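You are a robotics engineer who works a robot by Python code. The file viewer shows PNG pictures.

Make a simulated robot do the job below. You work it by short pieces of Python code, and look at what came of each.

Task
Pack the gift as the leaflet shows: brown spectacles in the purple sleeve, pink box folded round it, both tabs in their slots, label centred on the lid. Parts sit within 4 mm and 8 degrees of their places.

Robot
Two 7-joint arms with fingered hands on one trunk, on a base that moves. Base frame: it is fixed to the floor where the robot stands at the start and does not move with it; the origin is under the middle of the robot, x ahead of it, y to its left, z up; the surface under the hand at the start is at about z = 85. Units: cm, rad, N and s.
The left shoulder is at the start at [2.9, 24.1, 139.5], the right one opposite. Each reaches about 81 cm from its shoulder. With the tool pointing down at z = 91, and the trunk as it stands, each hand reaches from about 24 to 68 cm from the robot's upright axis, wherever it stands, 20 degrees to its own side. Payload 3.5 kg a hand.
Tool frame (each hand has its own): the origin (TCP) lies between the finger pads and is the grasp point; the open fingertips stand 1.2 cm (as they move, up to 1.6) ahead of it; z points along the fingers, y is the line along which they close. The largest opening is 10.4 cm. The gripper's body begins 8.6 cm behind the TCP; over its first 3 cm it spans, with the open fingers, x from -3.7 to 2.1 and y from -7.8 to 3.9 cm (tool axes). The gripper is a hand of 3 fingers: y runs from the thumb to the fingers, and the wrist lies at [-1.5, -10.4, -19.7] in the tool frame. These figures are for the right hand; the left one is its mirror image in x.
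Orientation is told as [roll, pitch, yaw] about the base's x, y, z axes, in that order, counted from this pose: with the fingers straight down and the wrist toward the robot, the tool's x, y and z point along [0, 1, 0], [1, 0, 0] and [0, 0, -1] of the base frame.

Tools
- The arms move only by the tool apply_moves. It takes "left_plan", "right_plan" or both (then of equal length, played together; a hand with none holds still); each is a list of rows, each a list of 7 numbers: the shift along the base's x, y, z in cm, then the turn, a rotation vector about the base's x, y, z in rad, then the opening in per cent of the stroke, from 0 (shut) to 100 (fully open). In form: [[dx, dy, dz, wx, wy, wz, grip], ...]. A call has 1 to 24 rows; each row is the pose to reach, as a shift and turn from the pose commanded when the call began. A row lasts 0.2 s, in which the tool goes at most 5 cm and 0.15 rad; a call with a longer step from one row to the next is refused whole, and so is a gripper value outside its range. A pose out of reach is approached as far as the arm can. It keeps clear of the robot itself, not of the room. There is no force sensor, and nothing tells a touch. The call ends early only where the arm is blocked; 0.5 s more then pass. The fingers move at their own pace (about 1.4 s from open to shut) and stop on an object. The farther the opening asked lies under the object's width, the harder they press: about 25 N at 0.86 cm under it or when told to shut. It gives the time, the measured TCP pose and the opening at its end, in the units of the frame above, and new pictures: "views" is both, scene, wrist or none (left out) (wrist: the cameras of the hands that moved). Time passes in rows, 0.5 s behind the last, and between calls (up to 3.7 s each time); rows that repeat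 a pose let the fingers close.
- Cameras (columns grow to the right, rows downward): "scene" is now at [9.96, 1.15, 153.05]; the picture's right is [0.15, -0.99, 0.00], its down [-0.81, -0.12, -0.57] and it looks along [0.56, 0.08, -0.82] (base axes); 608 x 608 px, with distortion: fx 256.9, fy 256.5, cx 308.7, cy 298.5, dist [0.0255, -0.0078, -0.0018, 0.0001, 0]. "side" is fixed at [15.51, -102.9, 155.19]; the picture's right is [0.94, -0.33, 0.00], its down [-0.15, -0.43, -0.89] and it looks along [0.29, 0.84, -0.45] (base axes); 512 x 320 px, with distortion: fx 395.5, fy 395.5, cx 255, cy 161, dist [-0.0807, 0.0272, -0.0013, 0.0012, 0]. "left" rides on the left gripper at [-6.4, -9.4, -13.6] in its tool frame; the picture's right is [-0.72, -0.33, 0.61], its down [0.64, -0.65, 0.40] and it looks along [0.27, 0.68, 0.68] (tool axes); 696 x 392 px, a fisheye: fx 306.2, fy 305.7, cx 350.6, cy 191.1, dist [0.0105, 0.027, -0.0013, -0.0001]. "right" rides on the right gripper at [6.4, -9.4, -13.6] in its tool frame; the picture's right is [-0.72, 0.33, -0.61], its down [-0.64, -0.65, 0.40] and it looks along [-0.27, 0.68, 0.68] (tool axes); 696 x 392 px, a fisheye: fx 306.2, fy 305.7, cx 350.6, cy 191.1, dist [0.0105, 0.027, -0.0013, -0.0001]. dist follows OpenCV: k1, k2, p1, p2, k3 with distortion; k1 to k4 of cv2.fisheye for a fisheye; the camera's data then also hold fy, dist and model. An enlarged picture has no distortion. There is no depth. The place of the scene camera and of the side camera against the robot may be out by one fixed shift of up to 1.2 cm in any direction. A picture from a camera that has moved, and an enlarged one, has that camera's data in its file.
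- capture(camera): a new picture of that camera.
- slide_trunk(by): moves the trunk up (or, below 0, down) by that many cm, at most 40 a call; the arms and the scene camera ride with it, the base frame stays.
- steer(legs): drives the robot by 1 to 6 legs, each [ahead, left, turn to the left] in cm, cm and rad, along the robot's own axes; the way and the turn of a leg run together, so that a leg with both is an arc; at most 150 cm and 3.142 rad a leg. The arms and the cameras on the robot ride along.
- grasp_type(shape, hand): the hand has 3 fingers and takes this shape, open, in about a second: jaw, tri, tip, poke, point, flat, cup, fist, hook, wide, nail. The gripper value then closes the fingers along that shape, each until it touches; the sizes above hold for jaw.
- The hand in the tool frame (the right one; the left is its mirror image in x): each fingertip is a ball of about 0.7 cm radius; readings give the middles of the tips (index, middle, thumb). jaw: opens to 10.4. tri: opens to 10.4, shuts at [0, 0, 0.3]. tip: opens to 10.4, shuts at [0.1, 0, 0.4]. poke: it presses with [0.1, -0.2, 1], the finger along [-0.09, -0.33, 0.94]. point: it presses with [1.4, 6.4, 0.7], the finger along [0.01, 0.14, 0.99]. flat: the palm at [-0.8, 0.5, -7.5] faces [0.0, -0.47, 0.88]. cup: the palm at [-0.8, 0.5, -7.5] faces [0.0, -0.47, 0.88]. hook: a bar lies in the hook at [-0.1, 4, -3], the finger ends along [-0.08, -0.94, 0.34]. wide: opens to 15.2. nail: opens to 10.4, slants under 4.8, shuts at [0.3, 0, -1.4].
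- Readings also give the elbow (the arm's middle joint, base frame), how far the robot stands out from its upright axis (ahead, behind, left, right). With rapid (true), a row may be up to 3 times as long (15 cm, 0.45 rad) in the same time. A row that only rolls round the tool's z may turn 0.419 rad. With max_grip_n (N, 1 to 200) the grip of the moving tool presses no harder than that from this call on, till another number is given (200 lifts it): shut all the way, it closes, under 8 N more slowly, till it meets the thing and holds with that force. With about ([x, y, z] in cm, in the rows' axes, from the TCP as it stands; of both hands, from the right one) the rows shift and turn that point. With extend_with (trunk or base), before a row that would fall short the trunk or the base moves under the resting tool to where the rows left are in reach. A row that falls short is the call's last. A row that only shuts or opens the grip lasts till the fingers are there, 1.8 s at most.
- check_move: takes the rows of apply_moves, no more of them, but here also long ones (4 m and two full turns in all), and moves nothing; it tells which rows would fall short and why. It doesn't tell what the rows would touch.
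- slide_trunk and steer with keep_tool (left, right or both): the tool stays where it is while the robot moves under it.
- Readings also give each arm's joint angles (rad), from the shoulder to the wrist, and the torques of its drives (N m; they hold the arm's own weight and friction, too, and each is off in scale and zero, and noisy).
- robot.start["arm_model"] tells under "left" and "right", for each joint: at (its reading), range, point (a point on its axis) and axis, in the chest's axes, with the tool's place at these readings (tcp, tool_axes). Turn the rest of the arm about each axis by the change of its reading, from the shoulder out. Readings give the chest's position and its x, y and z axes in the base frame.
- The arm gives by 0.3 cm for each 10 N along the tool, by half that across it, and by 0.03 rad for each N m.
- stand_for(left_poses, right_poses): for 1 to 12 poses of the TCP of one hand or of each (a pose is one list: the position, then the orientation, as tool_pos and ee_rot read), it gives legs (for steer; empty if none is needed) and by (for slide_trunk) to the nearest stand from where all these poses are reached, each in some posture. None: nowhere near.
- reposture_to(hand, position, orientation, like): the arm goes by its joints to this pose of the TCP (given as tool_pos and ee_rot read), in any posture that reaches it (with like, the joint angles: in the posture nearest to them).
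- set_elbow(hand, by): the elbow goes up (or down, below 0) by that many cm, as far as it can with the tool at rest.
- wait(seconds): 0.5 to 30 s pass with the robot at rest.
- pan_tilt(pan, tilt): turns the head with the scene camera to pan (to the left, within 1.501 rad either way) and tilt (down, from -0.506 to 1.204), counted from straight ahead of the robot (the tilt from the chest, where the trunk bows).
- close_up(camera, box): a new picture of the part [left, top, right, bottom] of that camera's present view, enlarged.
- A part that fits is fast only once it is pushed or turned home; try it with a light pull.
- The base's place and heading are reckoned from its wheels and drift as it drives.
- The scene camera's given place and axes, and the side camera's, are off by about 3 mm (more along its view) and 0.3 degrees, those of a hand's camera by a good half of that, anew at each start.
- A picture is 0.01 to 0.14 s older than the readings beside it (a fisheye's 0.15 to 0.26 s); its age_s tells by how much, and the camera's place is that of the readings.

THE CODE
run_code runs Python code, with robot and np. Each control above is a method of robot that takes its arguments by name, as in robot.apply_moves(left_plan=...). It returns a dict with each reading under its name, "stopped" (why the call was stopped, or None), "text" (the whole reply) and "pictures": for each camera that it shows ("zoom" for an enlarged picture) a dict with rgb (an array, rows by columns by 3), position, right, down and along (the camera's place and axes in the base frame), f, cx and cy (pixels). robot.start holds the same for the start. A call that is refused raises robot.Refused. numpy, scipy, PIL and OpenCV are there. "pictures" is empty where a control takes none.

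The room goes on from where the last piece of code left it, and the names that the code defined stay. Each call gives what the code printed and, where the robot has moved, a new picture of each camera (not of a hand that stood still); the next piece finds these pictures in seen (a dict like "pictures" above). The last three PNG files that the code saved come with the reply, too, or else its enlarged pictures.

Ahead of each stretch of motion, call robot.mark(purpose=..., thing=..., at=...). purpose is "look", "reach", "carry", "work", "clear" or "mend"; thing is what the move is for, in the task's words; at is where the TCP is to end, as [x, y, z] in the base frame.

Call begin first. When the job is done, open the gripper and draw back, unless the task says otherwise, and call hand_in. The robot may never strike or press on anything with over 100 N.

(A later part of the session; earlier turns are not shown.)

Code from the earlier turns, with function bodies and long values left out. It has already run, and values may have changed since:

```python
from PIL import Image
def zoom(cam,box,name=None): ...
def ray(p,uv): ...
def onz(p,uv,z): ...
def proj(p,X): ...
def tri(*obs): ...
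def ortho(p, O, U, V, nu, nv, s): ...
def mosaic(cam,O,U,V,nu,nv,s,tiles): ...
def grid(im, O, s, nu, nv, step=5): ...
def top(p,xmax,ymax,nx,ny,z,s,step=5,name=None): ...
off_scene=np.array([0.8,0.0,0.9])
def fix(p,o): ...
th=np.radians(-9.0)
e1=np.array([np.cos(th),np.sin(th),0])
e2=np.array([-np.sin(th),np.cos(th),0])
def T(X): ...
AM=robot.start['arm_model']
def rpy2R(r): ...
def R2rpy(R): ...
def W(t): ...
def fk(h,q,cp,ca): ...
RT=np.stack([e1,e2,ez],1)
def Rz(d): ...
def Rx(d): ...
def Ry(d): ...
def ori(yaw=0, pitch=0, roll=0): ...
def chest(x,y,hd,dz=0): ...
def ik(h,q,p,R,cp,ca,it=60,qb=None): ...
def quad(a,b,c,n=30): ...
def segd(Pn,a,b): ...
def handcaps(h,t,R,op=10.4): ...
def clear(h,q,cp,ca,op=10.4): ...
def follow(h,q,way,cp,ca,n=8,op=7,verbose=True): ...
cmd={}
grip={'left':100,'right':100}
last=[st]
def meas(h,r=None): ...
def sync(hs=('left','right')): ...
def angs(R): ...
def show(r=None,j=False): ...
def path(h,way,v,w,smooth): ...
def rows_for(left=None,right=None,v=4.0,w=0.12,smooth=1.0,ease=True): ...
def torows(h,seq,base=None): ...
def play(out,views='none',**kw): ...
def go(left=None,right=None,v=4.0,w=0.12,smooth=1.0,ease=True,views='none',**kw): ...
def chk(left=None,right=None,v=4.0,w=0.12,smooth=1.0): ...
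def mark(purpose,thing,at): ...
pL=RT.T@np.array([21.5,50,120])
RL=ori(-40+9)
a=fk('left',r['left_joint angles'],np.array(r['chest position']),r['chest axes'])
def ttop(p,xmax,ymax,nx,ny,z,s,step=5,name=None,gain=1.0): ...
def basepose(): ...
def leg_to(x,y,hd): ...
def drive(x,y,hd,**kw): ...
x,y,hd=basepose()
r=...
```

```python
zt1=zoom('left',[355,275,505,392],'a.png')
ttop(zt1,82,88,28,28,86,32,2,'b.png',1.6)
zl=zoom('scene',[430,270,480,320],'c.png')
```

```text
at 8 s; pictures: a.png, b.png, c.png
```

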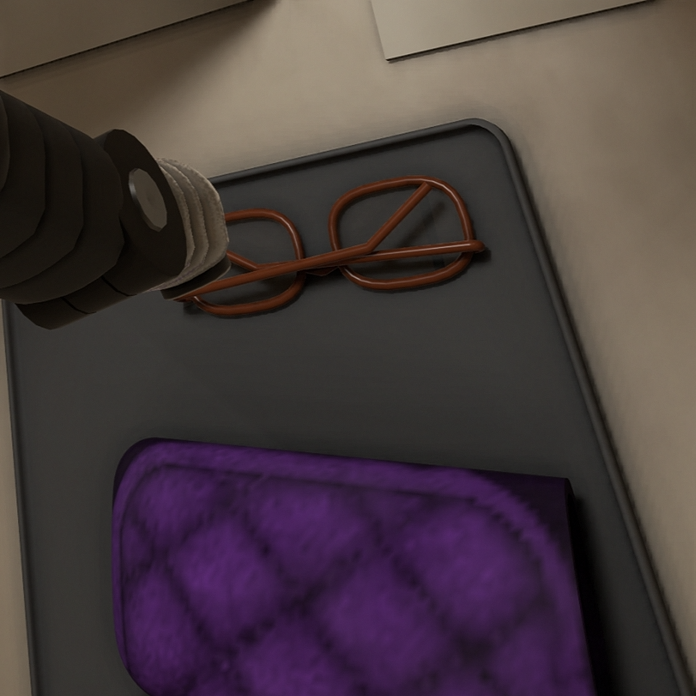

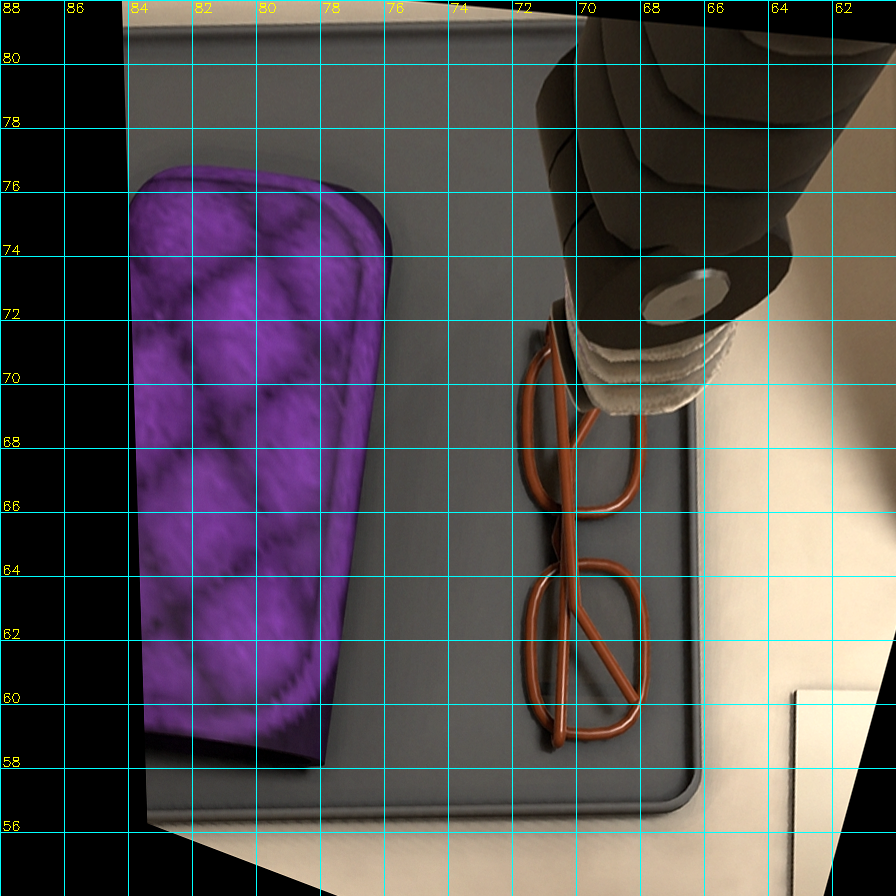

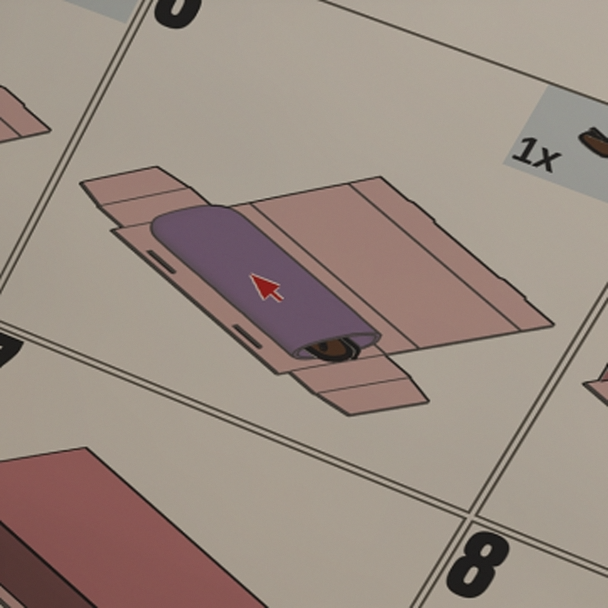

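```python
def shape(h,s):
    r=robot.grasp_type(shape=s,hand=h); last[0]=r; grip[h]=100; print(h,s,r[h+'_gripper_width'],r[h+'_fingertips'],r['stopped']); return r
def SC(p): 
    hd=last[0]['robot x, y, heading'][2]; return fix(p,Rz(np.degrees(hd))@off_scene)
print('cone TL',T(tri((seen['left'],(398,213)),(SC(seen['scene']),(312,273)))[0]))
way=[([61,72,112],ori(-84),60),([61.7,70.0,94],ori(-88.7),45)]
chk(left=way)
mark('reach','brown spectacles',[61.7,70,94])
shape('left','nail')
r=go(left=way); show(j=True)
```

```text
cone TL [ 57.02  62.45 110.65]
10 rows: every row is in reach
left fingertips at the last pose, as now bent (base frame): [[70.8, 55.2, 93.7], [72.4, 54.9, 93.7], [72.5, 63.7, 93.8]]
left nail 10.36 [[0.01, 5.78, 0.24], [0.9, -0.3, -4.21], [0.01, -5.92, 0.23]] None
t 11.9 stopped None base [11.4  37.05] -30.2 chest z 139.66
  left [61.63 69.83 93.94] [-88.92  -0.11  -0.23] w 4.51 err [-0.07 -0.17 -0.06] 0.006 elb [ 36.04  78.11 121.17]
  right [ 36.12  -2.72 110.97] [-30.25  -0.06   0.06] w 10.36 err [-0.16 -0.01  0.04] 0.002 elb [  6.5   5.  111.4]
t 11.9 stopped None base [11.4  37.05] -30.2 chest z 139.66
  left [61.63 69.83 93.94] [-88.92  -0.11  -0.23] w 4.51 err [-0.07 -0.17 -0.06] 0.006 elb [ 36.04  78.11 121.17]
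     q [-0.22  0.88  0.35  1.18  1.59 -1.39 -1.68] tq [ 3.01 11.65  4.54  2.9   0.49 -0.18  0.02] tips [[-0.08, 2.94, -1.41], [0.88, -0.37, -4.62], [-0.07, -3.01, -1.45]]
  right [ 36.12  -2.72 110.97] [-30.25  -0.06   0.06] w 10.36 err [-0.16 -0.01  0.04] 0.002 elb [  6.5   5.  111.4]
     q [ 0.24  0.22 -0.15  2.27  0.14 -1.81  0.26] tq [ 7.31  1.16  1.46  3.9  -0.1   0.59  0.02] tips [[0.63, 5.75, 0.31], [-1.07, 5.96, 0.31], [-0.01, -5.89, 0.22]]
at 12 s; pictures: scene, left, side
```

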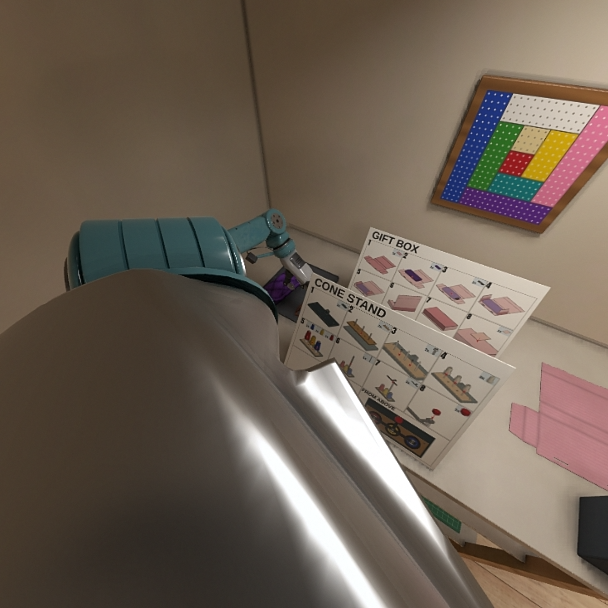

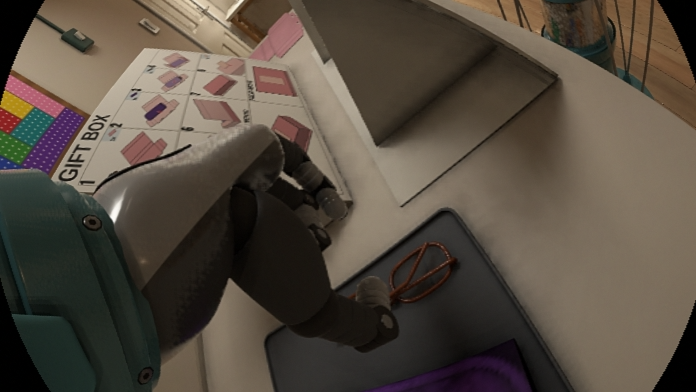

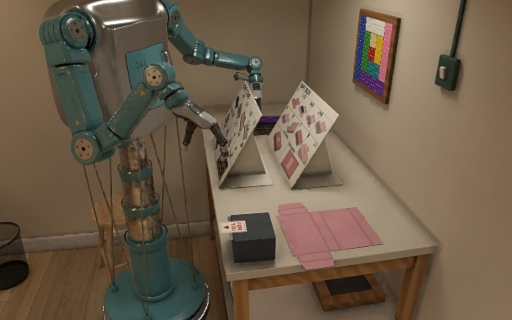

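```python
zt2=zoom('left',[345,210,485,350],'a.png')
zn=zoom('left',[280,165,370,255],'b.png')
zoom('left',[335,265,415,355],'c.png');
```

```text
at 12 s; pictures: a.png, b.png, c.png
```

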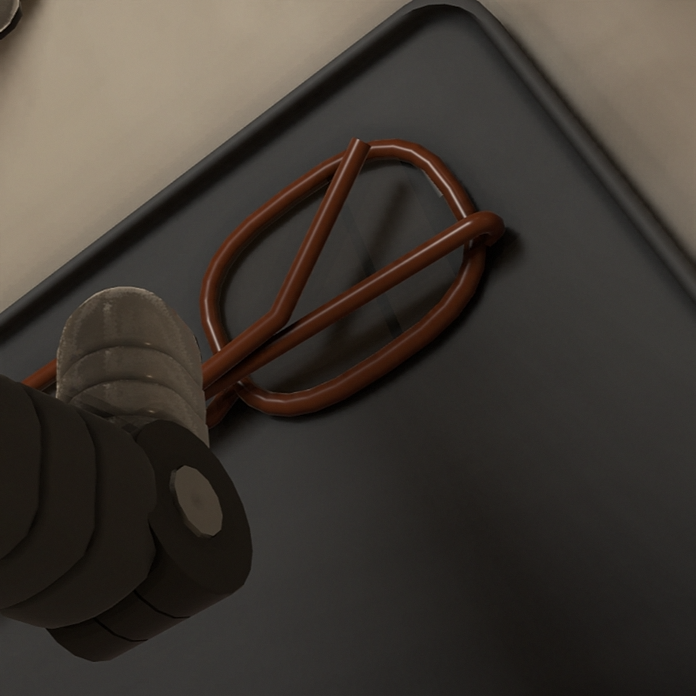

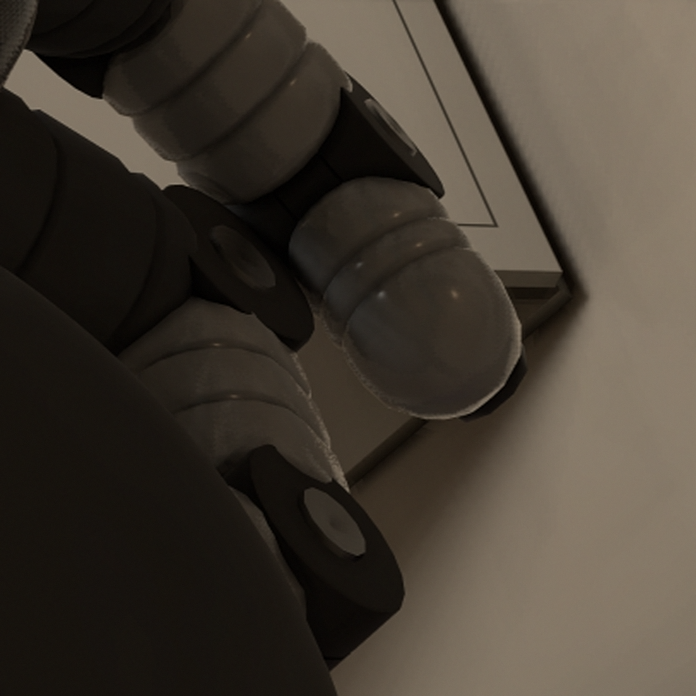

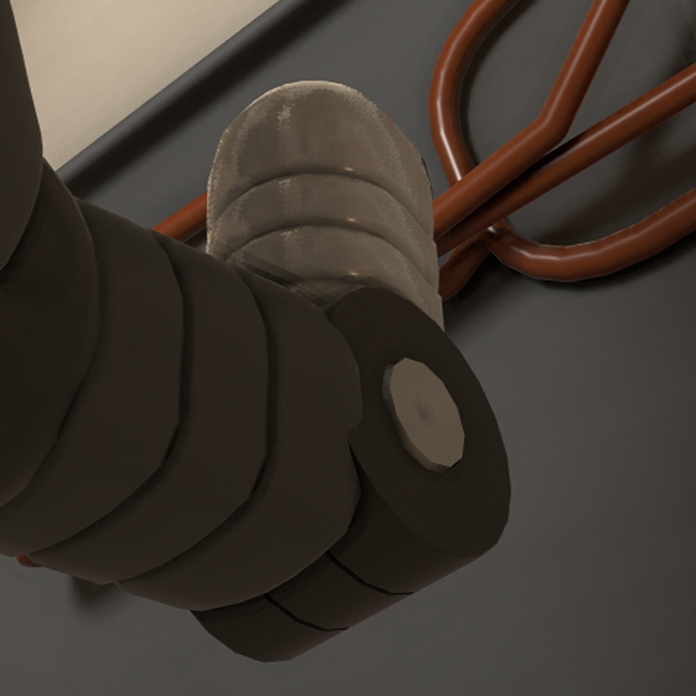

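```python
for n,a,b in [('tip',(429,185),(358,142)),('hinge',(480,245),(490,222)),('bend',(370,246),(280,318)),('rim-bridge',(343,268),(240,388))]:
    X,e=tri((zt1,a),(zt2,b)); print(n,T(X),e)
ims=[]
for z in (85.2,85.6,86.0):
    a=ttop(zt1,68,74,13,9,z,45,0,None,2); b=ttop(zt2,68,74,13,9,z,45,0,None,2)
    ims.append(grid(((a.astype(int)+b)//2).astype(np.uint8),(68,74),45,9,13,2))
Image.fromarray(np.hstack(ims)).save('a.png')
for p in (zt1,zt2): print(T(p['position']))
```

```text
tip [59.76 68.39 87.16] [0.05 0.05]
hinge [58.73 70.59 86.43] [0.06 0.06]
bend [62.63 70.13 87.01] [0.03 0.03]
rim-bridge [63.9  70.74 86.99] [0.01 0.01]
[ 45.92  76.32 133.68]
[ 55.27  79.19 107.5 ]
at 12 s; pictures: a.png
```

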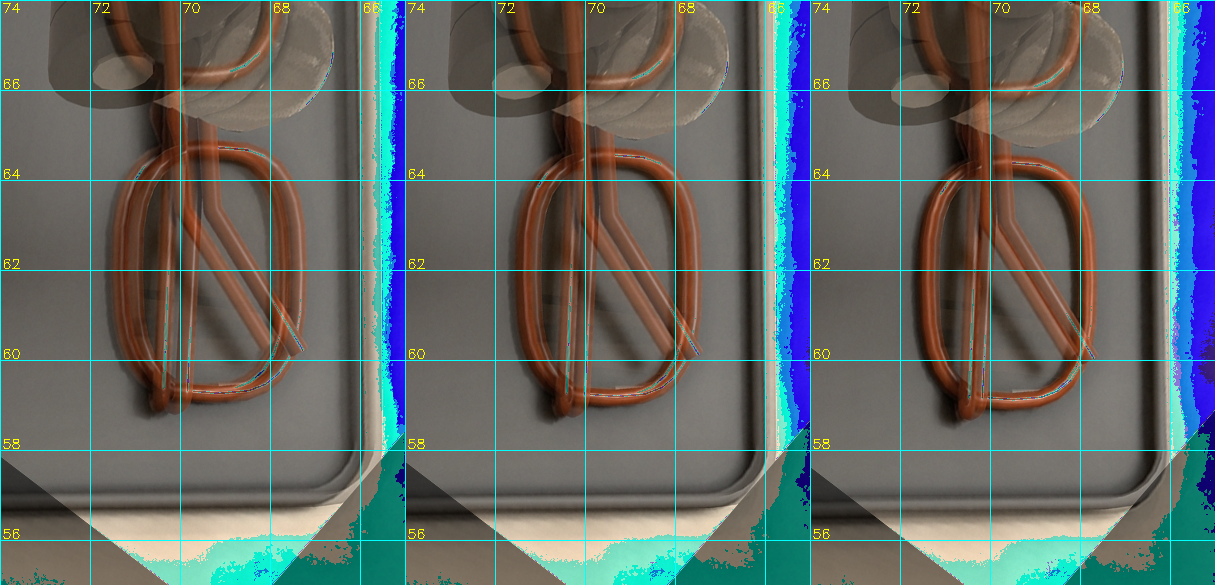

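```python
mark('reach','brown spectacles',[61.7,69.7,85.0])
r=go(left=[([61.75,69.8,88.5],None,43),([61.75,69.8,85.05],None,43)],v=2.0,max_grip_n=5); show(j=True)
zoom('left',[300,170,440,310],'a.png');
```

```text
t 13.6 stopped None base [11.4  37.05] -30.2 chest z 139.65
  left [61.75 69.61 85.13] [-88.92  -0.    -0.23] w 4.44 err [ 0.   -0.19  0.08] 0.006 elb [ 39.65  73.07 118.55]
  right [ 36.12  -2.73 110.96] [-30.25  -0.06   0.06] w 10.36 err [-0.16 -0.02  0.03] 0.002 elb [  6.5   5.  111.4]
t 13.6 stopped None base [11.4  37.05] -30.2 chest z 139.65
  left [61.75 69.61 85.13] [-88.92  -0.    -0.23] w 4.44 err [ 0.   -0.19  0.08] 0.006 elb [ 39.65  73.07 118.55]
     q [ 0.06  0.77  0.17  0.73  1.51 -1.33 -1.98] tq [ 4.1  10.93  3.04  3.07  0.44 -0.15  0.05] tips [[-0.08, 2.92, -1.46], [0.88, -0.37, -4.62], [-0.15, -2.95, -1.54]]
  right [ 36.12  -2.73 110.96] [-30.25  -0.06   0.06] w 10.36 err [-0.16 -0.02  0.03] 0.002 elb [  6.5   5.  111.4]
     q [ 0.24  0.22 -0.15  2.27  0.14 -1.81  0.26] tq [ 7.34  1.16  1.38  3.98 -0.07  0.57  0.  ] tips [[0.63, 5.75, 0.31], [-1.07, 5.96, 0.31], [-0.01, -5.89, 0.22]]
at 14 s; pictures: scene, left, side, a.png
```

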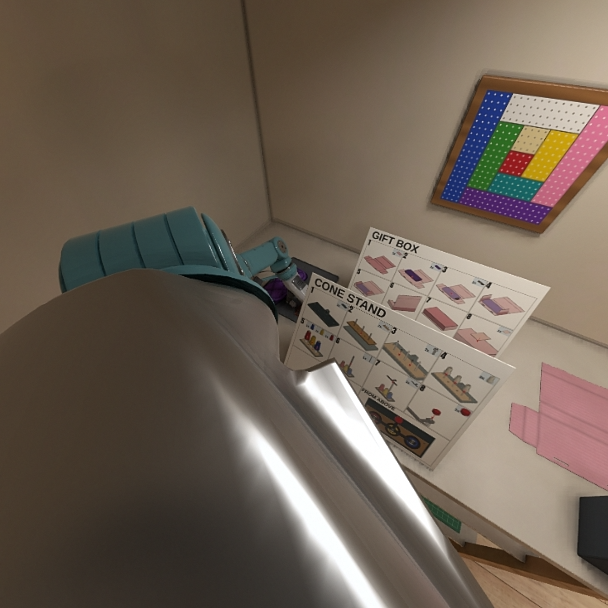

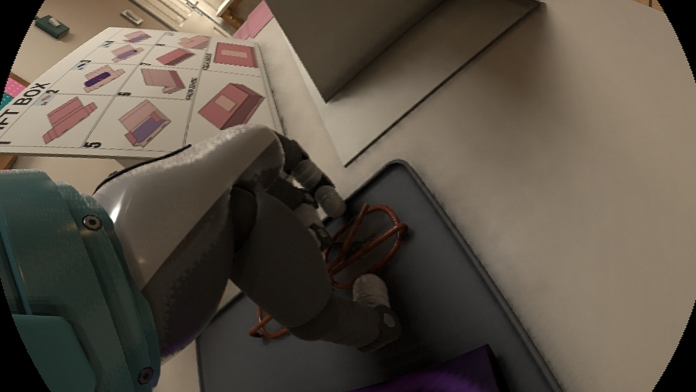

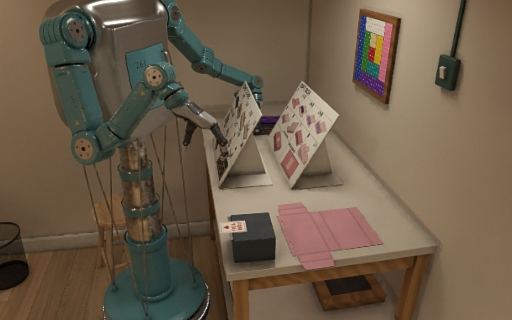

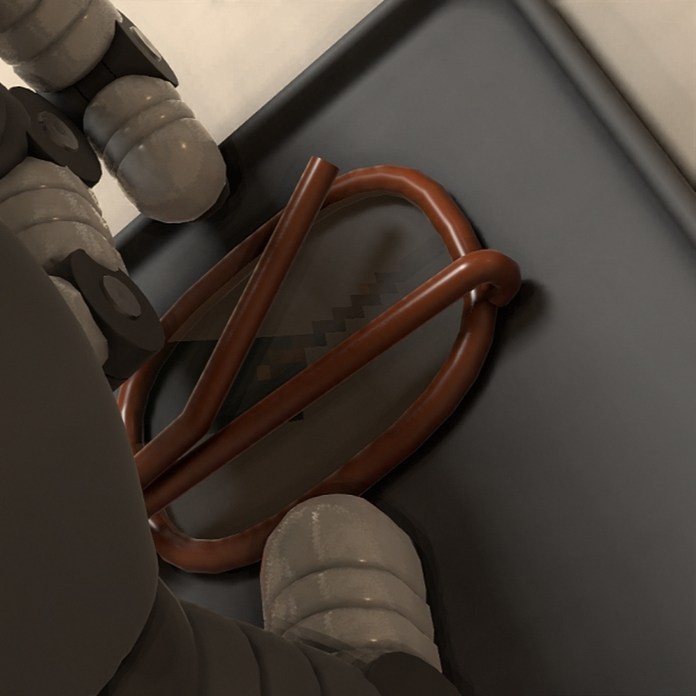

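```python
def hold(h,g,n=1,**kw):
    p,R=cmd[h]; r=play({h:[(p,R,g)]*n},**kw); show(j=True); return r
p,R=cmd['left']; p=p+[0,0,-0.25]
r=play({'left':[(p,R,43),(p,R,0),(p,R,0),(p,R,0)]},max_grip_n=5); show(j=True)
zoom('left',[300,170,440,310],'a.png');
```

```text
t 15.1 stopped None base [11.4  37.05] -30.2 chest z 139.66
  left [61.72 69.69 84.96] [-88.92  -0.11  -0.23] w 3.57 err [-0.03 -0.11  0.16] 0.006 elb [ 39.83  72.91 118.37]
     q [ 0.07  0.77  0.17  0.71  1.51 -1.32 -2.  ] tq [ 4.52 11.04  3.08  2.69  0.48 -0.28  0.03] tips [[-0.18, 2.49, -1.32], [0.89, -0.28, -5.34], [-0.23, -2.66, -1.5]]
  right [ 36.12  -2.72 110.97] [-30.25  -0.06   0.06] w 10.36 err [-0.16 -0.01  0.04] 0.002 elb [  6.5   5.  111.4]
     q [ 0.24  0.22 -0.15  2.27  0.14 -1.81  0.26] tq [ 7.45  1.3   1.43  3.83 -0.13  0.58  0.01] tips [[0.63, 5.75, 0.31], [-1.07, 5.96, 0.31], [-0.01, -5.89, 0.22]]
at 15 s; pictures: scene, left, side, a.png
```

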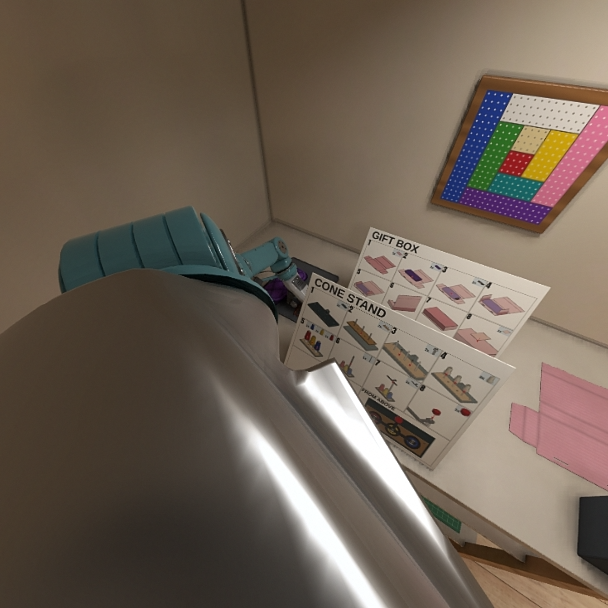

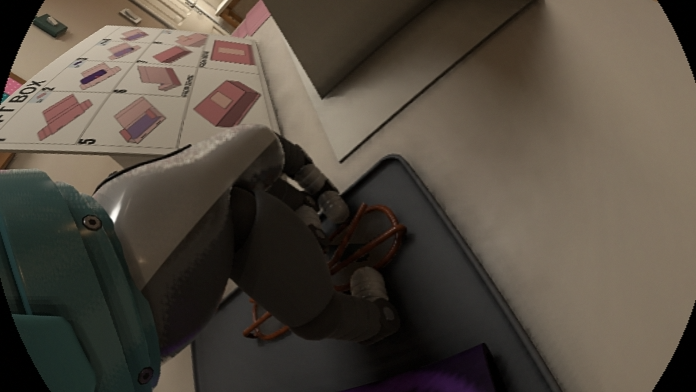

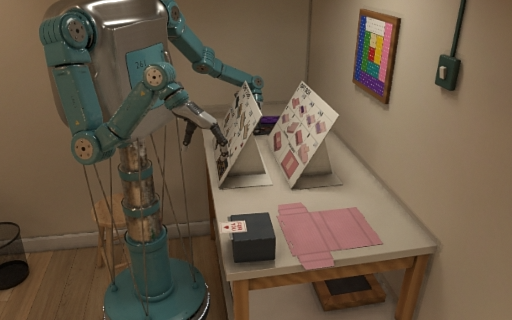

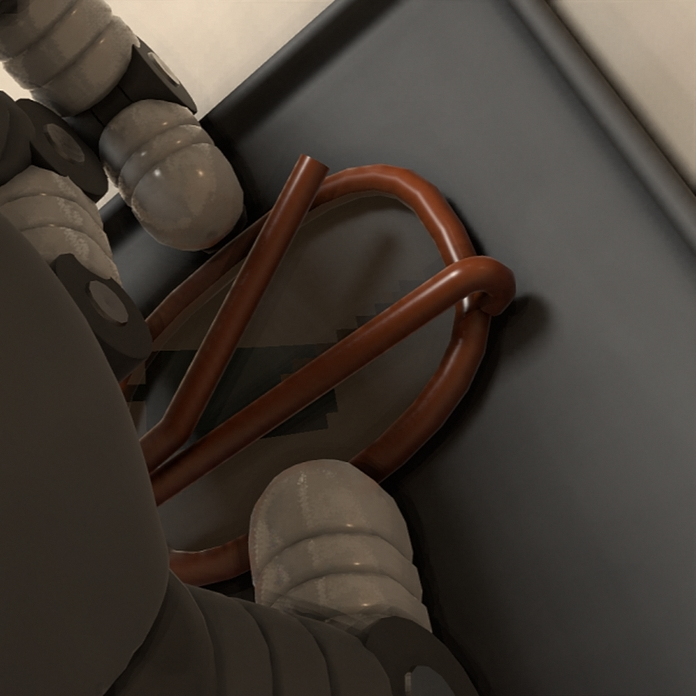

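```python
mark('carry','brown spectacles',[61.75,70.2,92])
r=go(left=[([61.75,69.8,88],None,0),([61.75,70.5,92],None,0)],v=0.9); show(j=True)
zh1=zoom('left',[230,170,430,370],'a.png');
zoom('side',[245,100,295,140],'b.png');
```

```text
t 17.6 stopped None base [11.4  37.05] -30.2 chest z 139.66
  left [61.89 70.39 92.15] [-88.92  -0.11  -0.23] w 3.54 err [ 0.14 -0.11  0.15] 0.006 elb [ 37.4   77.21 120.59]
  right [ 36.12  -2.72 110.97] [-30.25  -0.06   0.06] w 10.36 err [-0.16 -0.01  0.04] 0.002 elb [  6.5   5.  111.4]
t 17.6 stopped None base [11.4  37.05] -30.2 chest z 139.66
  left [61.89 70.39 92.15] [-88.92  -0.11  -0.23] w 3.54 err [ 0.14 -0.11  0.15] 0.006 elb [ 37.4   77.21 120.59]
     q [-0.16  0.86  0.31  1.09  1.57 -1.39 -1.75] tq [ 3.29 11.61  4.26  2.62  0.61 -0.21  0.  ] tips [[-0.18, 2.49, -1.32], [0.89, -0.26, -5.72], [-0.23, -2.66, -1.5]]
  right [ 36.12  -2.72 110.97] [-30.25  -0.06   0.06] w 10.36 err [-0.16 -0.01  0.04] 0.002 elb [  6.5   5.  111.4]
     q [ 0.24  0.22 -0.15  2.27  0.14 -1.81  0.26] tq [ 7.46  1.22  1.35  3.95 -0.12  0.57  0.01] tips [[0.63, 5.75, 0.31], [-1.07, 5.96, 0.31], [-0.01, -5.89, 0.22]]
at 18 s; pictures: scene, left, side, a.png, b.png
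```

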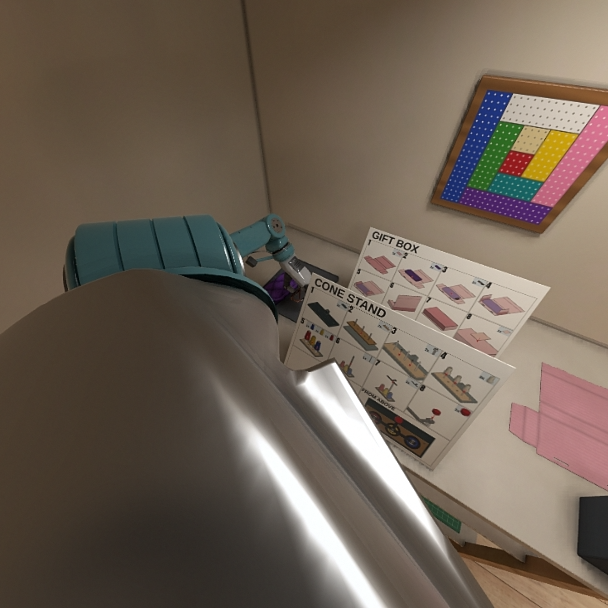

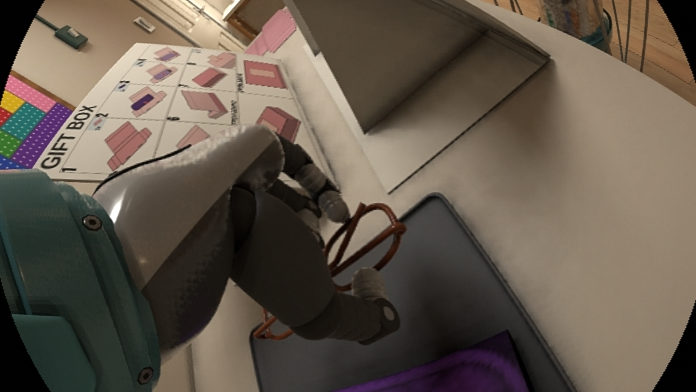

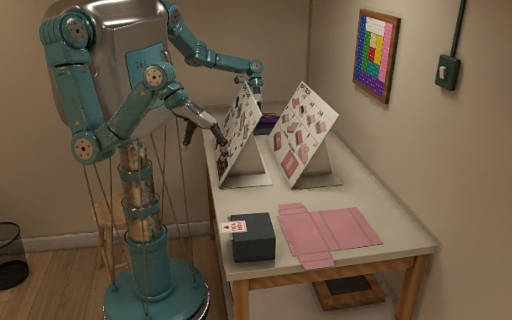

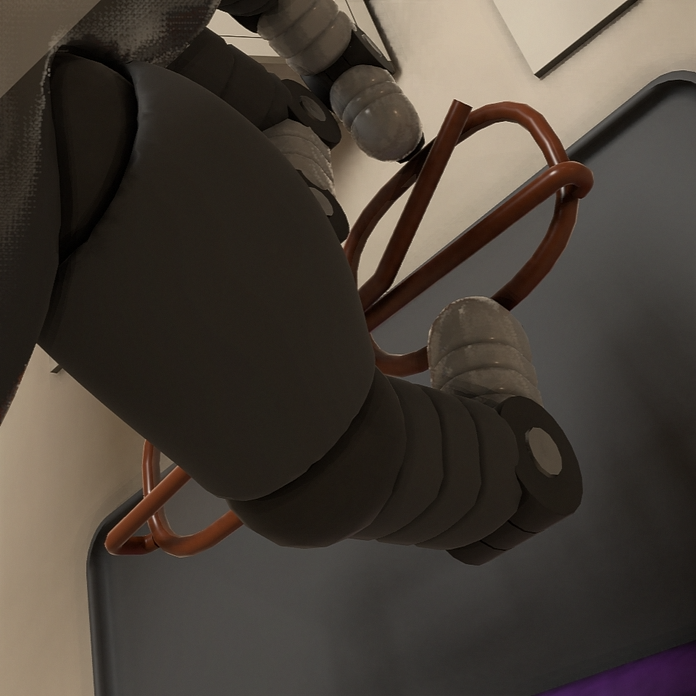

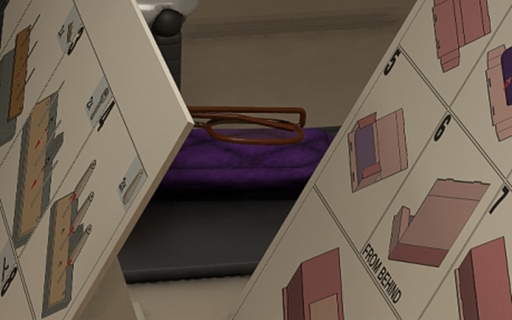

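```python
def CH(r=None):
    r=r or last[0]; return RT.T@np.array(r['chest position']),(RT.T@np.array(r['chest axes']).T).T
def Q(h): return np.array(last[0][h+'_joint angles'])
def swivel(h,p,R,cp,ca,n=14,op=6):
    rg=np.array(AM[h]['range']); rng=np.random.default_rng(0); S=[]
    for k in range(n):
        q0=np.array([rng.uniform(-.8,1.5),rng.uniform(0,1.6),rng.uniform(-1.2,1.2),rng.uniform(.6,2.2),rng.uniform(-.5,2.3),rng.uniform(-1.9,-.5),rng.uniform(-1.5,.5)])
        q,ep,er,pts=ik(h,q0,np.array(p,float),R,cp,ca,60)
        if ep<.05 and er<.005 and q[5]<0: S.append((pts[3][2],q,pts[3],np.minimum(q-rg[:,0],rg[:,1]-q).min(),clear(h,q,cp,ca,op)))
    S.sort(key=lambda a:a[0])
    for s in (S[::max(1,len(S)//3)] if S else []): print('    ',h,s[1],'elb',s[2],'margin %.2f'%s[3],s[4])
    if not S: print('    ',h,'none')
cp,ca=CH(); x,y,hd=basepose()
for ahead,lft,z,phi in [(36,4,117,0),(36,8,117,15),(38,6,117,-10)]:
    ho=np.array([x,y,z])+Rz(hd)@np.array([ahead,lft,0]); a=Rz(hd+phi)@np.array([1,0,0.])
    print(ahead,lft,z,phi,ho)
    swivel('left',ho,ori(hd+phi-90),cp,ca); swivel('right',ho+7.2*a,ori(hd+phi+90,0,20),cp,ca)
print(ori(0,0,20)[:,2])
```

```text
36 4 117 0 [ 44.52  22.37 117.  ]
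     left [ 0.69  0.21 -0.51  2.    1.13 -1.85 -0.47] elb [ 45.82  50.45 117.67] margin 0.16 (np.float64(6.4), 'upper', 'cone')
     left [ 0.75  0.31 -0.6   2.    1.21 -1.74 -0.42] elb [ 47.83  52.26 119.25] margin 0.27 (np.float64(5.7), 'upper', 'cone')
     left [ 0.84  0.42 -0.73  2.    1.3  -1.6  -0.37] elb [ 50.09  54.21 121.66] margin 0.41 (np.float64(6.1), 'upper', 'cone')
     right [ 0.97 -0.18 -0.38  1.13  1.01 -1.9  -0.65] elb [ 26.7    7.5  124.43] margin 0.11 (np.float64(5.1), 'ftip', 'cone')
     right [ 0.98 -0.15 -0.44  1.13  1.07 -1.86 -0.63] elb [ 26.56   6.65 124.64] margin 0.14 (np.float64(5.1), 'ftip', 'cone')
     right [ 1.1   0.02 -0.77  1.13  1.41 -1.66 -0.56] elb [ 25.95   2.09 127.  ] margin 0.35 (np.float64(5.1), 'ftip', 'cone')
     right [ 1.24  0.13 -1.08  1.13  1.7  -1.46 -0.56] elb [ 25.72  -0.92 130.38] margin 0.53 (np.float64(5.1), 'ftip', 'cone')
36 8 117 15 [ 46.53  25.83 117.  ]
     left [ 0.6   0.3  -0.41  2.15  1.05 -1.85 -0.29] elb [ 45.22  54.05 116.49] margin 0.16 (np.float64(6.3), 'upper', 'cone')
     left [ 0.6   0.31 -0.41  2.15  1.05 -1.84 -0.29] elb [ 45.32  54.16 116.57] margin 0.16 (np.float64(6.3), 'upper', 'cone')
     left [ 0.75  0.55 -0.65  2.15  1.21 -1.57 -0.16] elb [ 49.7   58.76 121.18] margin 0.36 (np.float64(6.0), 'upper', 'cone')
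     left [-1.    2.49  0.81  2.15  1.79 -0.37 -0.06] elb [ 53.67  59.4  151.01] margin 0.08 (np.float64(9.4), 'ttip', 'cone')
     right [ 1.22 -0.4  -0.34  0.55  0.92 -1.83 -1.01] elb [ 30.78  12.29 132.19] margin 0.00 (np.float64(4.2), 'ftip', 'cone')
     right [ 1.25 -0.35 -0.54  0.55  1.14 -1.78 -0.98] elb [ 30.75  11.23 132.5 ] margin 0.05 (np.float64(4.2), 'ftip', 'cone')
     right [ 1.31 -0.28 -0.85  0.55  1.47 -1.68 -0.95] elb [ 30.74   9.77 133.42] margin 0.12 (np.float64(4.2), 'ftip', 'cone')
     right [ 1.38 -0.24 -1.12  0.55  1.76 -1.6  -0.96] elb [ 30.79   8.79 134.61] margin 0.17 (np.float64(4.2), 'ftip', 'cone')
38 6 117 -10 [ 47.25  23.09 117.  ]
     left [ 0.77  0.27 -0.52  1.85  1.28 -1.85 -0.68] elb [ 47.95  51.07 119.65] margin 0.16 (np.float64(5.9), 'upper', 'cone')
     left [ 0.77  0.27 -0.52  1.85  1.28 -1.84 -0.68] elb [ 47.98  51.1  119.68] margin 0.16 (np.float64(5.9), 'upper', 'cone')
     left [ 0.86  0.39 -0.67  1.85  1.4  -1.69 -0.64] elb [ 50.33  53.47 122.11] margin 0.32 (np.float64(6.4), 'upper', 'cone')
     left [ 1.24  0.64 -1.21  1.85  1.71 -1.25 -0.63] elb [ 54.97  57.62 131.65] margin 0.66 (np.float64(7.6), 'ttip', 'cone')
     right [ 0.94 -0.22 -0.29  1.15  0.86 -1.85 -0.57] elb [ 26.75   8.69 124.  ] margin 0.16 (np.float64(4.0), 'ftip', 'cone')
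     right [ 0.96 -0.17 -0.37  1.15  0.95 -1.81 -0.54] elb [ 26.53   7.44 124.18] margin 0.20 (np.float64(4.1), 'ftip', 'cone')
     right [ 1.08  0.02 -0.73  1.15  1.32 -1.59 -0.44] elb [ 25.76   2.27 126.44] margin 0.42 (np.float64(4.1), 'ftip', 'cone')
     right [ 1.21  0.13 -1.03  1.15  1.6  -1.4  -0.42] elb [ 25.45  -0.89 129.66] margin 0.53 (np.float64(4.1), 'ftip', 'cone')
[ 0.    0.34 -0.94]
at 18 s; pictures: none, as the robot has not moved
```

```python
ho=np.array([x,y,117.0])+Rz(hd)@np.array([36,3,0]); a=Rz(hd)@np.array([1,0,0.])
RLh=ori(hd-90); RRh=ori(hd+90,0,20)
preR=ho+7.3*a+[0,0,0.3]-5.5*RRh[:,2]
wl=[([60,72,110],ori(-88),0),([55,66,119],ori(-88),0),(ho,RLh,0)]
wr=[([40,-1,116],ori(hd+35,0,5),85),([46,7,121],ori(hd+65,0,14),75),(preR,RRh,62)]
print(ho,preR)
chk(left=wl,right=wr,v=3.5)
follow('left',Q('left'),[(w[0],w[1]) for w in wl],cp,ca,op=4); follow('right',Q('right'),[(w[0],w[1]) for w in wr],cp,ca);
```

```text
[ 44.01  21.51 117.  ] [ 51.95  16.88 122.47]
25 rows: left hand would fall short: row 24 (row 24: joint 1, 2 at its end (1 is at the shoulder); short by 1.1 cm and 0.017 rad; another posture of the arm reaches the last pose; with extend_with the robot looks for a place from which the rows are in reach)
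left fingertips at the last pose, as now bent (base frame): [[45.2, 12.4, 118.5], [47.8, 13.9, 122.8], [48.4, 16.4, 118.6]]
right fingertips at the last pose, as now bent (base frame): [[56.9, 13.4, 122.4], [58.2, 12.5, 121.7], [50.0, 4.0, 122.3]]
   left [ 60.  72. 110.] [-0.56  0.99  0.87  1.57  1.73 -1.63 -1.37] err 0.00 elb [ 33.36  82.48 126.32] clr 5.5 ('fing', 'cone')
   left [ 55.  66. 119.] [-0.62  0.95  1.1   1.99  1.82 -1.74 -0.97] err 0.00 elb [ 31.79  83.   126.55] clr 4.2 ('ftip', 'cone')
   left [ 44.01  21.51 117.  ] [-1.14  2.57  0.98  1.99  2.1  -0.49 -0.5 ] err 2.58 elb [ 54.67  56.18 148.71] clr 6.3 ('ftip', 'cone')
   right [ 40.  -1. 116.] [ 0.51  0.3  -0.11  2.06  0.74 -1.84 -0.08] err 0.00 elb [ 10.95  -0.71 115.35] clr 17.8 ('ftip', 'disp')
   right [ 46.   7. 121.] [ 0.87  0.21 -0.34  1.64  1.13 -1.86 -0.25] err 0.00 elb [ 19.52  -1.97 121.93] clr 14.0 ('ftip', 'cone')
   right [ 51.95  16.88 122.47] [ 1.19 -0.06 -0.58  1.02  1.31 -1.82 -0.58] err 0.00 elb [ 27.85   3.43 129.86] clr 9.6 ('ftip', 'cone')
at 18 s; pictures: scene, side
```

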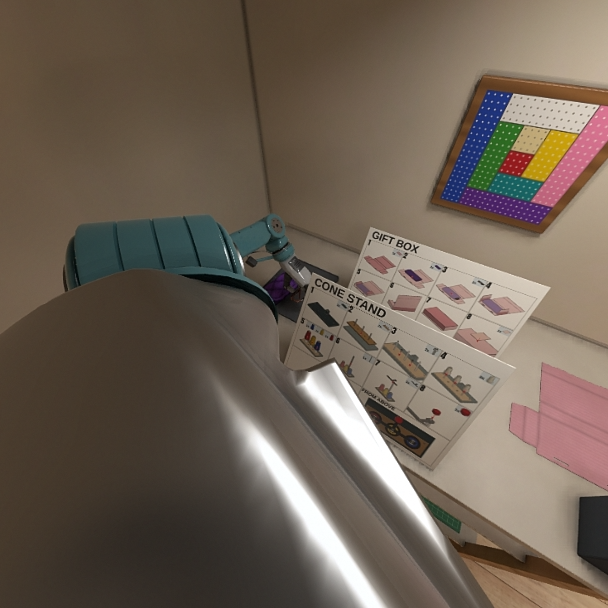

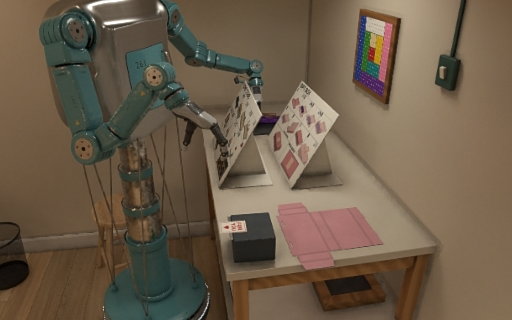

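```python
for wl in ([([62,72,110],ori(-88),0),([64,62,118],ori(-90),0),([62,42,118],ori(-100),0),(ho,RLh,0)],
           [([64,71,110],ori(-80),0),([68,60,118],ori(-70),0),([66,40,118],ori(-70),0),([54,25,117],ori(-95),0),(ho,RLh,0)],
           [([64,71,110],ori(-70),0),([68,60,118],ori(-50),0),([66,40,118],ori(-50),0),([54,25,117],ori(-80),0),(ho,RLh,0)]):
    chk(left=wl,v=3.5); follow('left',Q('left'),[(w[0],w[1]) for w in wl],cp,ca,op=4)
```

```text
25 rows: every row is in reach
left fingertips at the last pose, as now bent (base frame): [[45.2, 12.4, 118.5], [47.8, 13.9, 122.8], [48.4, 16.4, 118.6]]
   left [ 62.  72. 110.] [-0.48  1.04  0.78  1.48  1.73 -1.63 -1.39] err 0.00 elb [ 35.32  82.05 126.75] clr 6.5 ('fing', 'cone')
   left [ 64.  62. 118.] [-0.32  1.24  0.61  1.69  1.85 -1.53 -1.05] err 0.00 elb [ 39.95  81.72 131.1 ] clr 6.2 ('fing', 'cone')
   left [ 62.  42. 118.] [-0.74  2.07  0.45  1.84  2.49 -0.72 -1.13] err 0.00 elb [ 49.71  72.36 149.  ] clr 7.0 ('ftip', 'cone')
   left [ 44.01  21.51 117.  ] [-1.14  2.57  0.98  1.99  2.1  -0.49 -0.5 ] err 2.58 elb [ 54.67  56.18 148.71] clr 4.8 ('ftip', 'cone')
27 rows: every row is in reach
left fingertips at the last pose, as now bent (base frame): [[45.2, 12.4, 118.5], [47.8, 13.9, 122.8], [48.4, 16.4, 118.6]]
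   left [ 64.  71. 110.] [-0.43  1.04  0.75  1.49  1.69 -1.55 -1.26] err 0.00 elb [ 35.88  81.67 126.43] clr 7.2 ('palm', 'cone')
   left [ 68.  60. 118.] [-0.23  1.26  0.5   1.71  1.71 -1.33 -0.7 ] err 0.00 elb [ 40.88  81.26 131.36] clr 8.0 ('fing', 'cone')
   left [ 66.  40. 118.] [ 0.69  1.04 -0.46  1.89  1.34 -1.31 -0.14] err 0.00 elb [ 49.02  72.13 128.32] clr 9.8 ('ttip', 'cone')
   left [ 54.  25. 117.] [ 0.88  0.63 -0.73  1.95  1.23 -1.43 -0.15] err 0.00 elb [ 51.75  60.   124.46] clr 4.2 ('ftip', 'cone')
   left [ 44.01  21.51 117.  ] [ 0.92  0.46 -0.85  1.99  1.34 -1.5  -0.33] err 0.00 elb [ 51.44  54.49 123.63] clr 5.2 ('ftip', 'cone')
29 rows: every row is in reach
left fingertips at the last pose, as now bent (base frame): [[45.2, 12.4, 118.5], [47.8, 13.9, 122.8], [48.4, 16.4, 118.6]]
   left [ 64.  71. 110.] [-0.49  0.99  0.82  1.58  1.64 -1.46 -1.08] err 0.00 elb [ 34.15  81.93 125.74] clr 7.3 ('palm', 'cone')
   left [ 68.  60. 118.] [-0.38  1.19  0.65  1.88  1.46 -1.26 -0.27] err 0.00 elb [ 38.86  81.91 129.99] clr 8.7 ('fing', 'cone')
   left [ 66.  40. 118.] [-0.67  2.15  0.38  2.03  1.35 -0.47  0.72] err 0.00 elb [ 49.62  70.99 151.2 ] clr 9.2 ('ttip', 'cone')
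   left [ 54.  25. 117.] [-0.96  2.51  0.73  2.06  1.36 -0.38  0.66] err 0.00 elb [ 53.35  59.1  151.84] clr 4.1 ('ftip', 'cone')
   left [ 44.01  21.51 117.  ] [-1.14  2.57  0.98  1.99  2.1  -0.49 -0.5 ] err 2.52 elb [ 54.68  56.16 148.67] clr 4.8 ('ftip', 'cone')
at 18 s; pictures: scene, side
```

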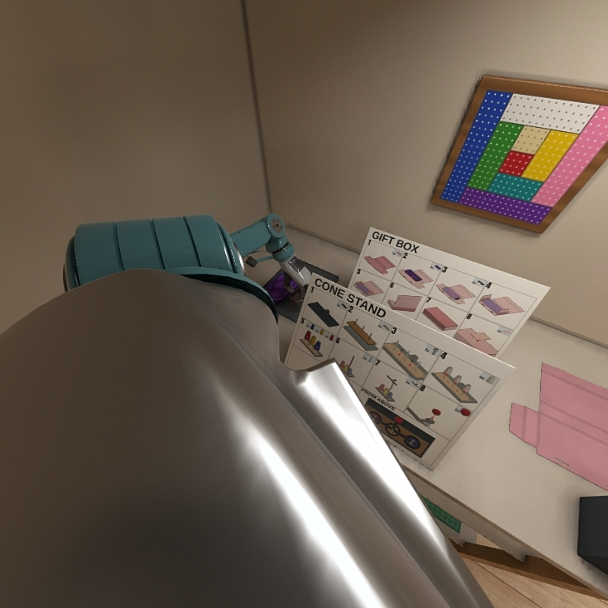

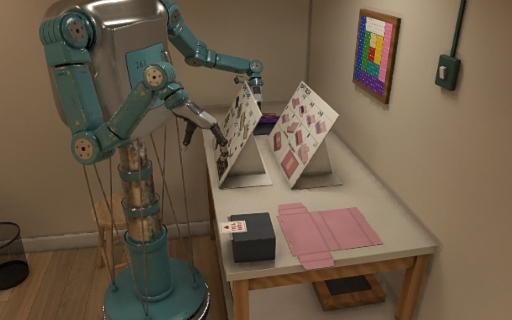

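```python
wl=[([65,71,109],ori(-82),0),([69.5,60,118],ori(-73),0),([67,40,118],ori(-75),0),([55,25,117],ori(-97),0),(ho,RLh,0)]
wr=[([43,2,120],ori(hd+60,0,14),70)]
c=chk(left=wl,right=wr,v=3.5)
follow('left',Q('left'),[(w[0],w[1]) for w in wl],cp,ca,op=4)
if 'every row is in reach' in c['text']:
    mark('carry','brown spectacles',ho)
    r=go(left=wl,right=wr,v=3.5,smooth=1.2); show(j=True)
    last[0]=robot.pan_tilt(pan=0.0,tilt=0.8)
```

```text
26 rows: every row is in reach
left fingertips at the last pose, as now bent (base frame): [[45.2, 12.4, 118.5], [47.8, 13.9, 122.8], [48.4, 16.4, 118.6]]
right fingertips at the last pose, as now bent (base frame): [[47.8, -2.2, 119.9], [48.5, -3.6, 119.4], [37.1, -6.8, 119.8]]
   left [ 65.  71. 109.] [-0.35  1.06  0.66  1.41  1.69 -1.55 -1.32] err 0.00 elb [ 37.14  81.16 126.49] clr 7.7 ('palm', 'cone')
   left [ 69.5  60.  118. ] [-0.05  1.29  0.31  1.61  1.75 -1.35 -0.79] err 0.00 elb [ 42.41  80.47 131.96] clr 8.6 ('fing', 'cone')
   left [ 67.  40. 118.] [ 0.71  0.98 -0.42  1.81  1.37 -1.37 -0.29] err 0.00 elb [ 49.47  70.83 127.53] clr 10.8 ('ttip', 'cone')
   left [ 55.  25. 117.] [ 0.87  0.61 -0.69  1.9   1.24 -1.46 -0.23] err 0.00 elb [ 51.64  59.43 124.15] clr 4.1 ('ftip', 'cone')
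   left [ 44.01  21.51 117.  ] [ 0.9   0.44 -0.82  1.99  1.32 -1.53 -0.34] err 0.00 elb [ 51.06  54.2  123.06] clr 4.7 ('ftip', 'cone')
t 23.8 stopped None base [11.4  37.05] -30.2 chest z 139.55
  left [ 44.06  21.3  117.07] [-119.97    0.23    0.23] w 3.53 err [ 0.05 -0.2   0.07] 0.007 elb [ 51.24  54.03 123.08]
  right [ 42.78   1.97 119.99] [29.63  0.17 13.98] w 7.55 err [-0.22 -0.03 -0.01] 0.004 elb [ 14.46  -6.3  121.89]
t 23.8 stopped None base [11.4  37.05] -30.2 chest z 139.55
  left [ 44.06  21.3  117.07] [-119.97    0.23    0.23] w 3.53 err [ 0.05 -0.2   0.07] 0.007 elb [ 51.24  54.03 123.08]
     q [ 0.91  0.44 -0.82  1.99  1.32 -1.52 -0.34] tq [11.91 -0.26  4.92  2.32  0.31  0.51 -0.03] tips [[-0.18, 2.49, -1.32], [0.94, -0.3, -5.67], [-0.23, -2.66, -1.5]]
  right [ 42.78   1.97 119.99] [29.63  0.17 13.98] w 7.55 err [-0.22 -0.03 -0.01] 0.004 elb [ 14.46  -6.3  121.89]
     q [ 0.82  0.43 -0.35  1.72  1.26 -1.76 -0.22] tq [11.92  2.49  3.55  3.03  0.3   0.49  0.  ] tips [[0.58, 4.33, 0.42], [-1.05, 4.36, 0.47], [0.03, -4.48, 0.31]]
at 25 s; pictures: scene, right, left, side
```

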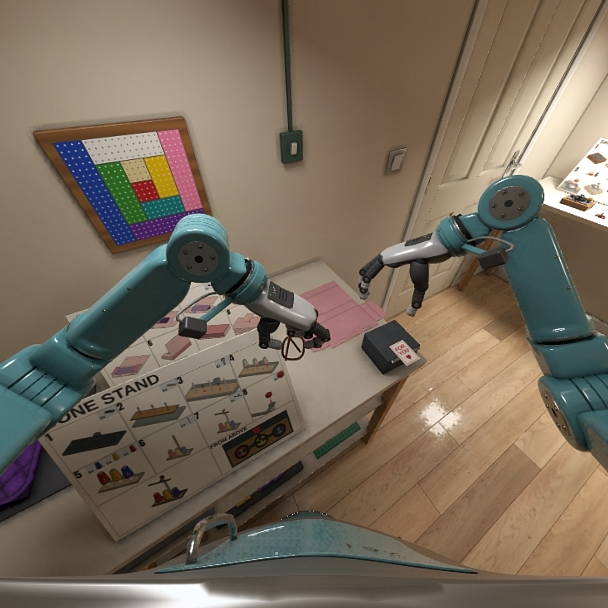

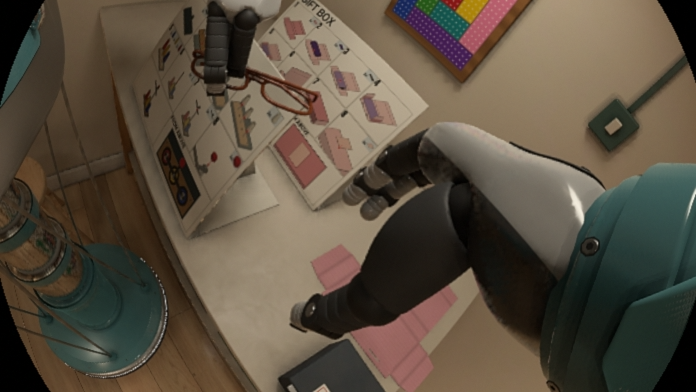

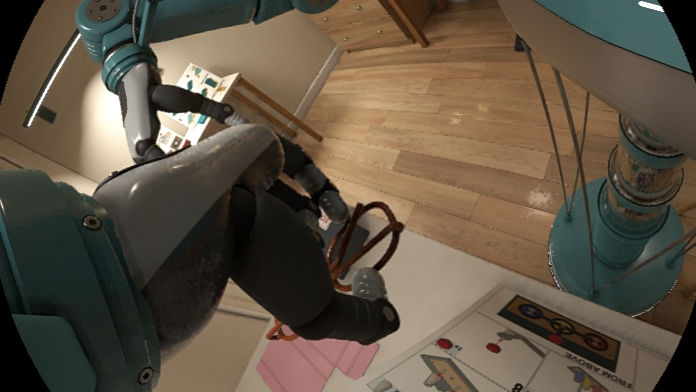

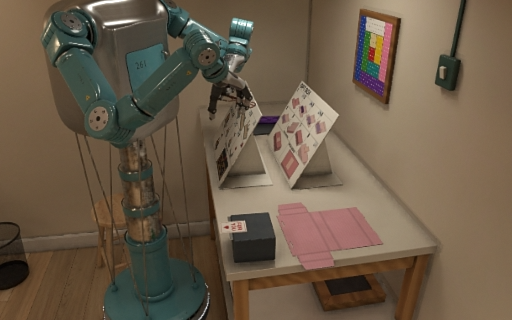

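```python
zr=zoom('right',[185,10,325,150],'a.png')
zl=zoom('left',[240,180,420,360],'b.png')
zs=zoom('scene',[265,305,335,375],'c.png')
```

```text
at 25 s; pictures: a.png, b.png, c.png
```

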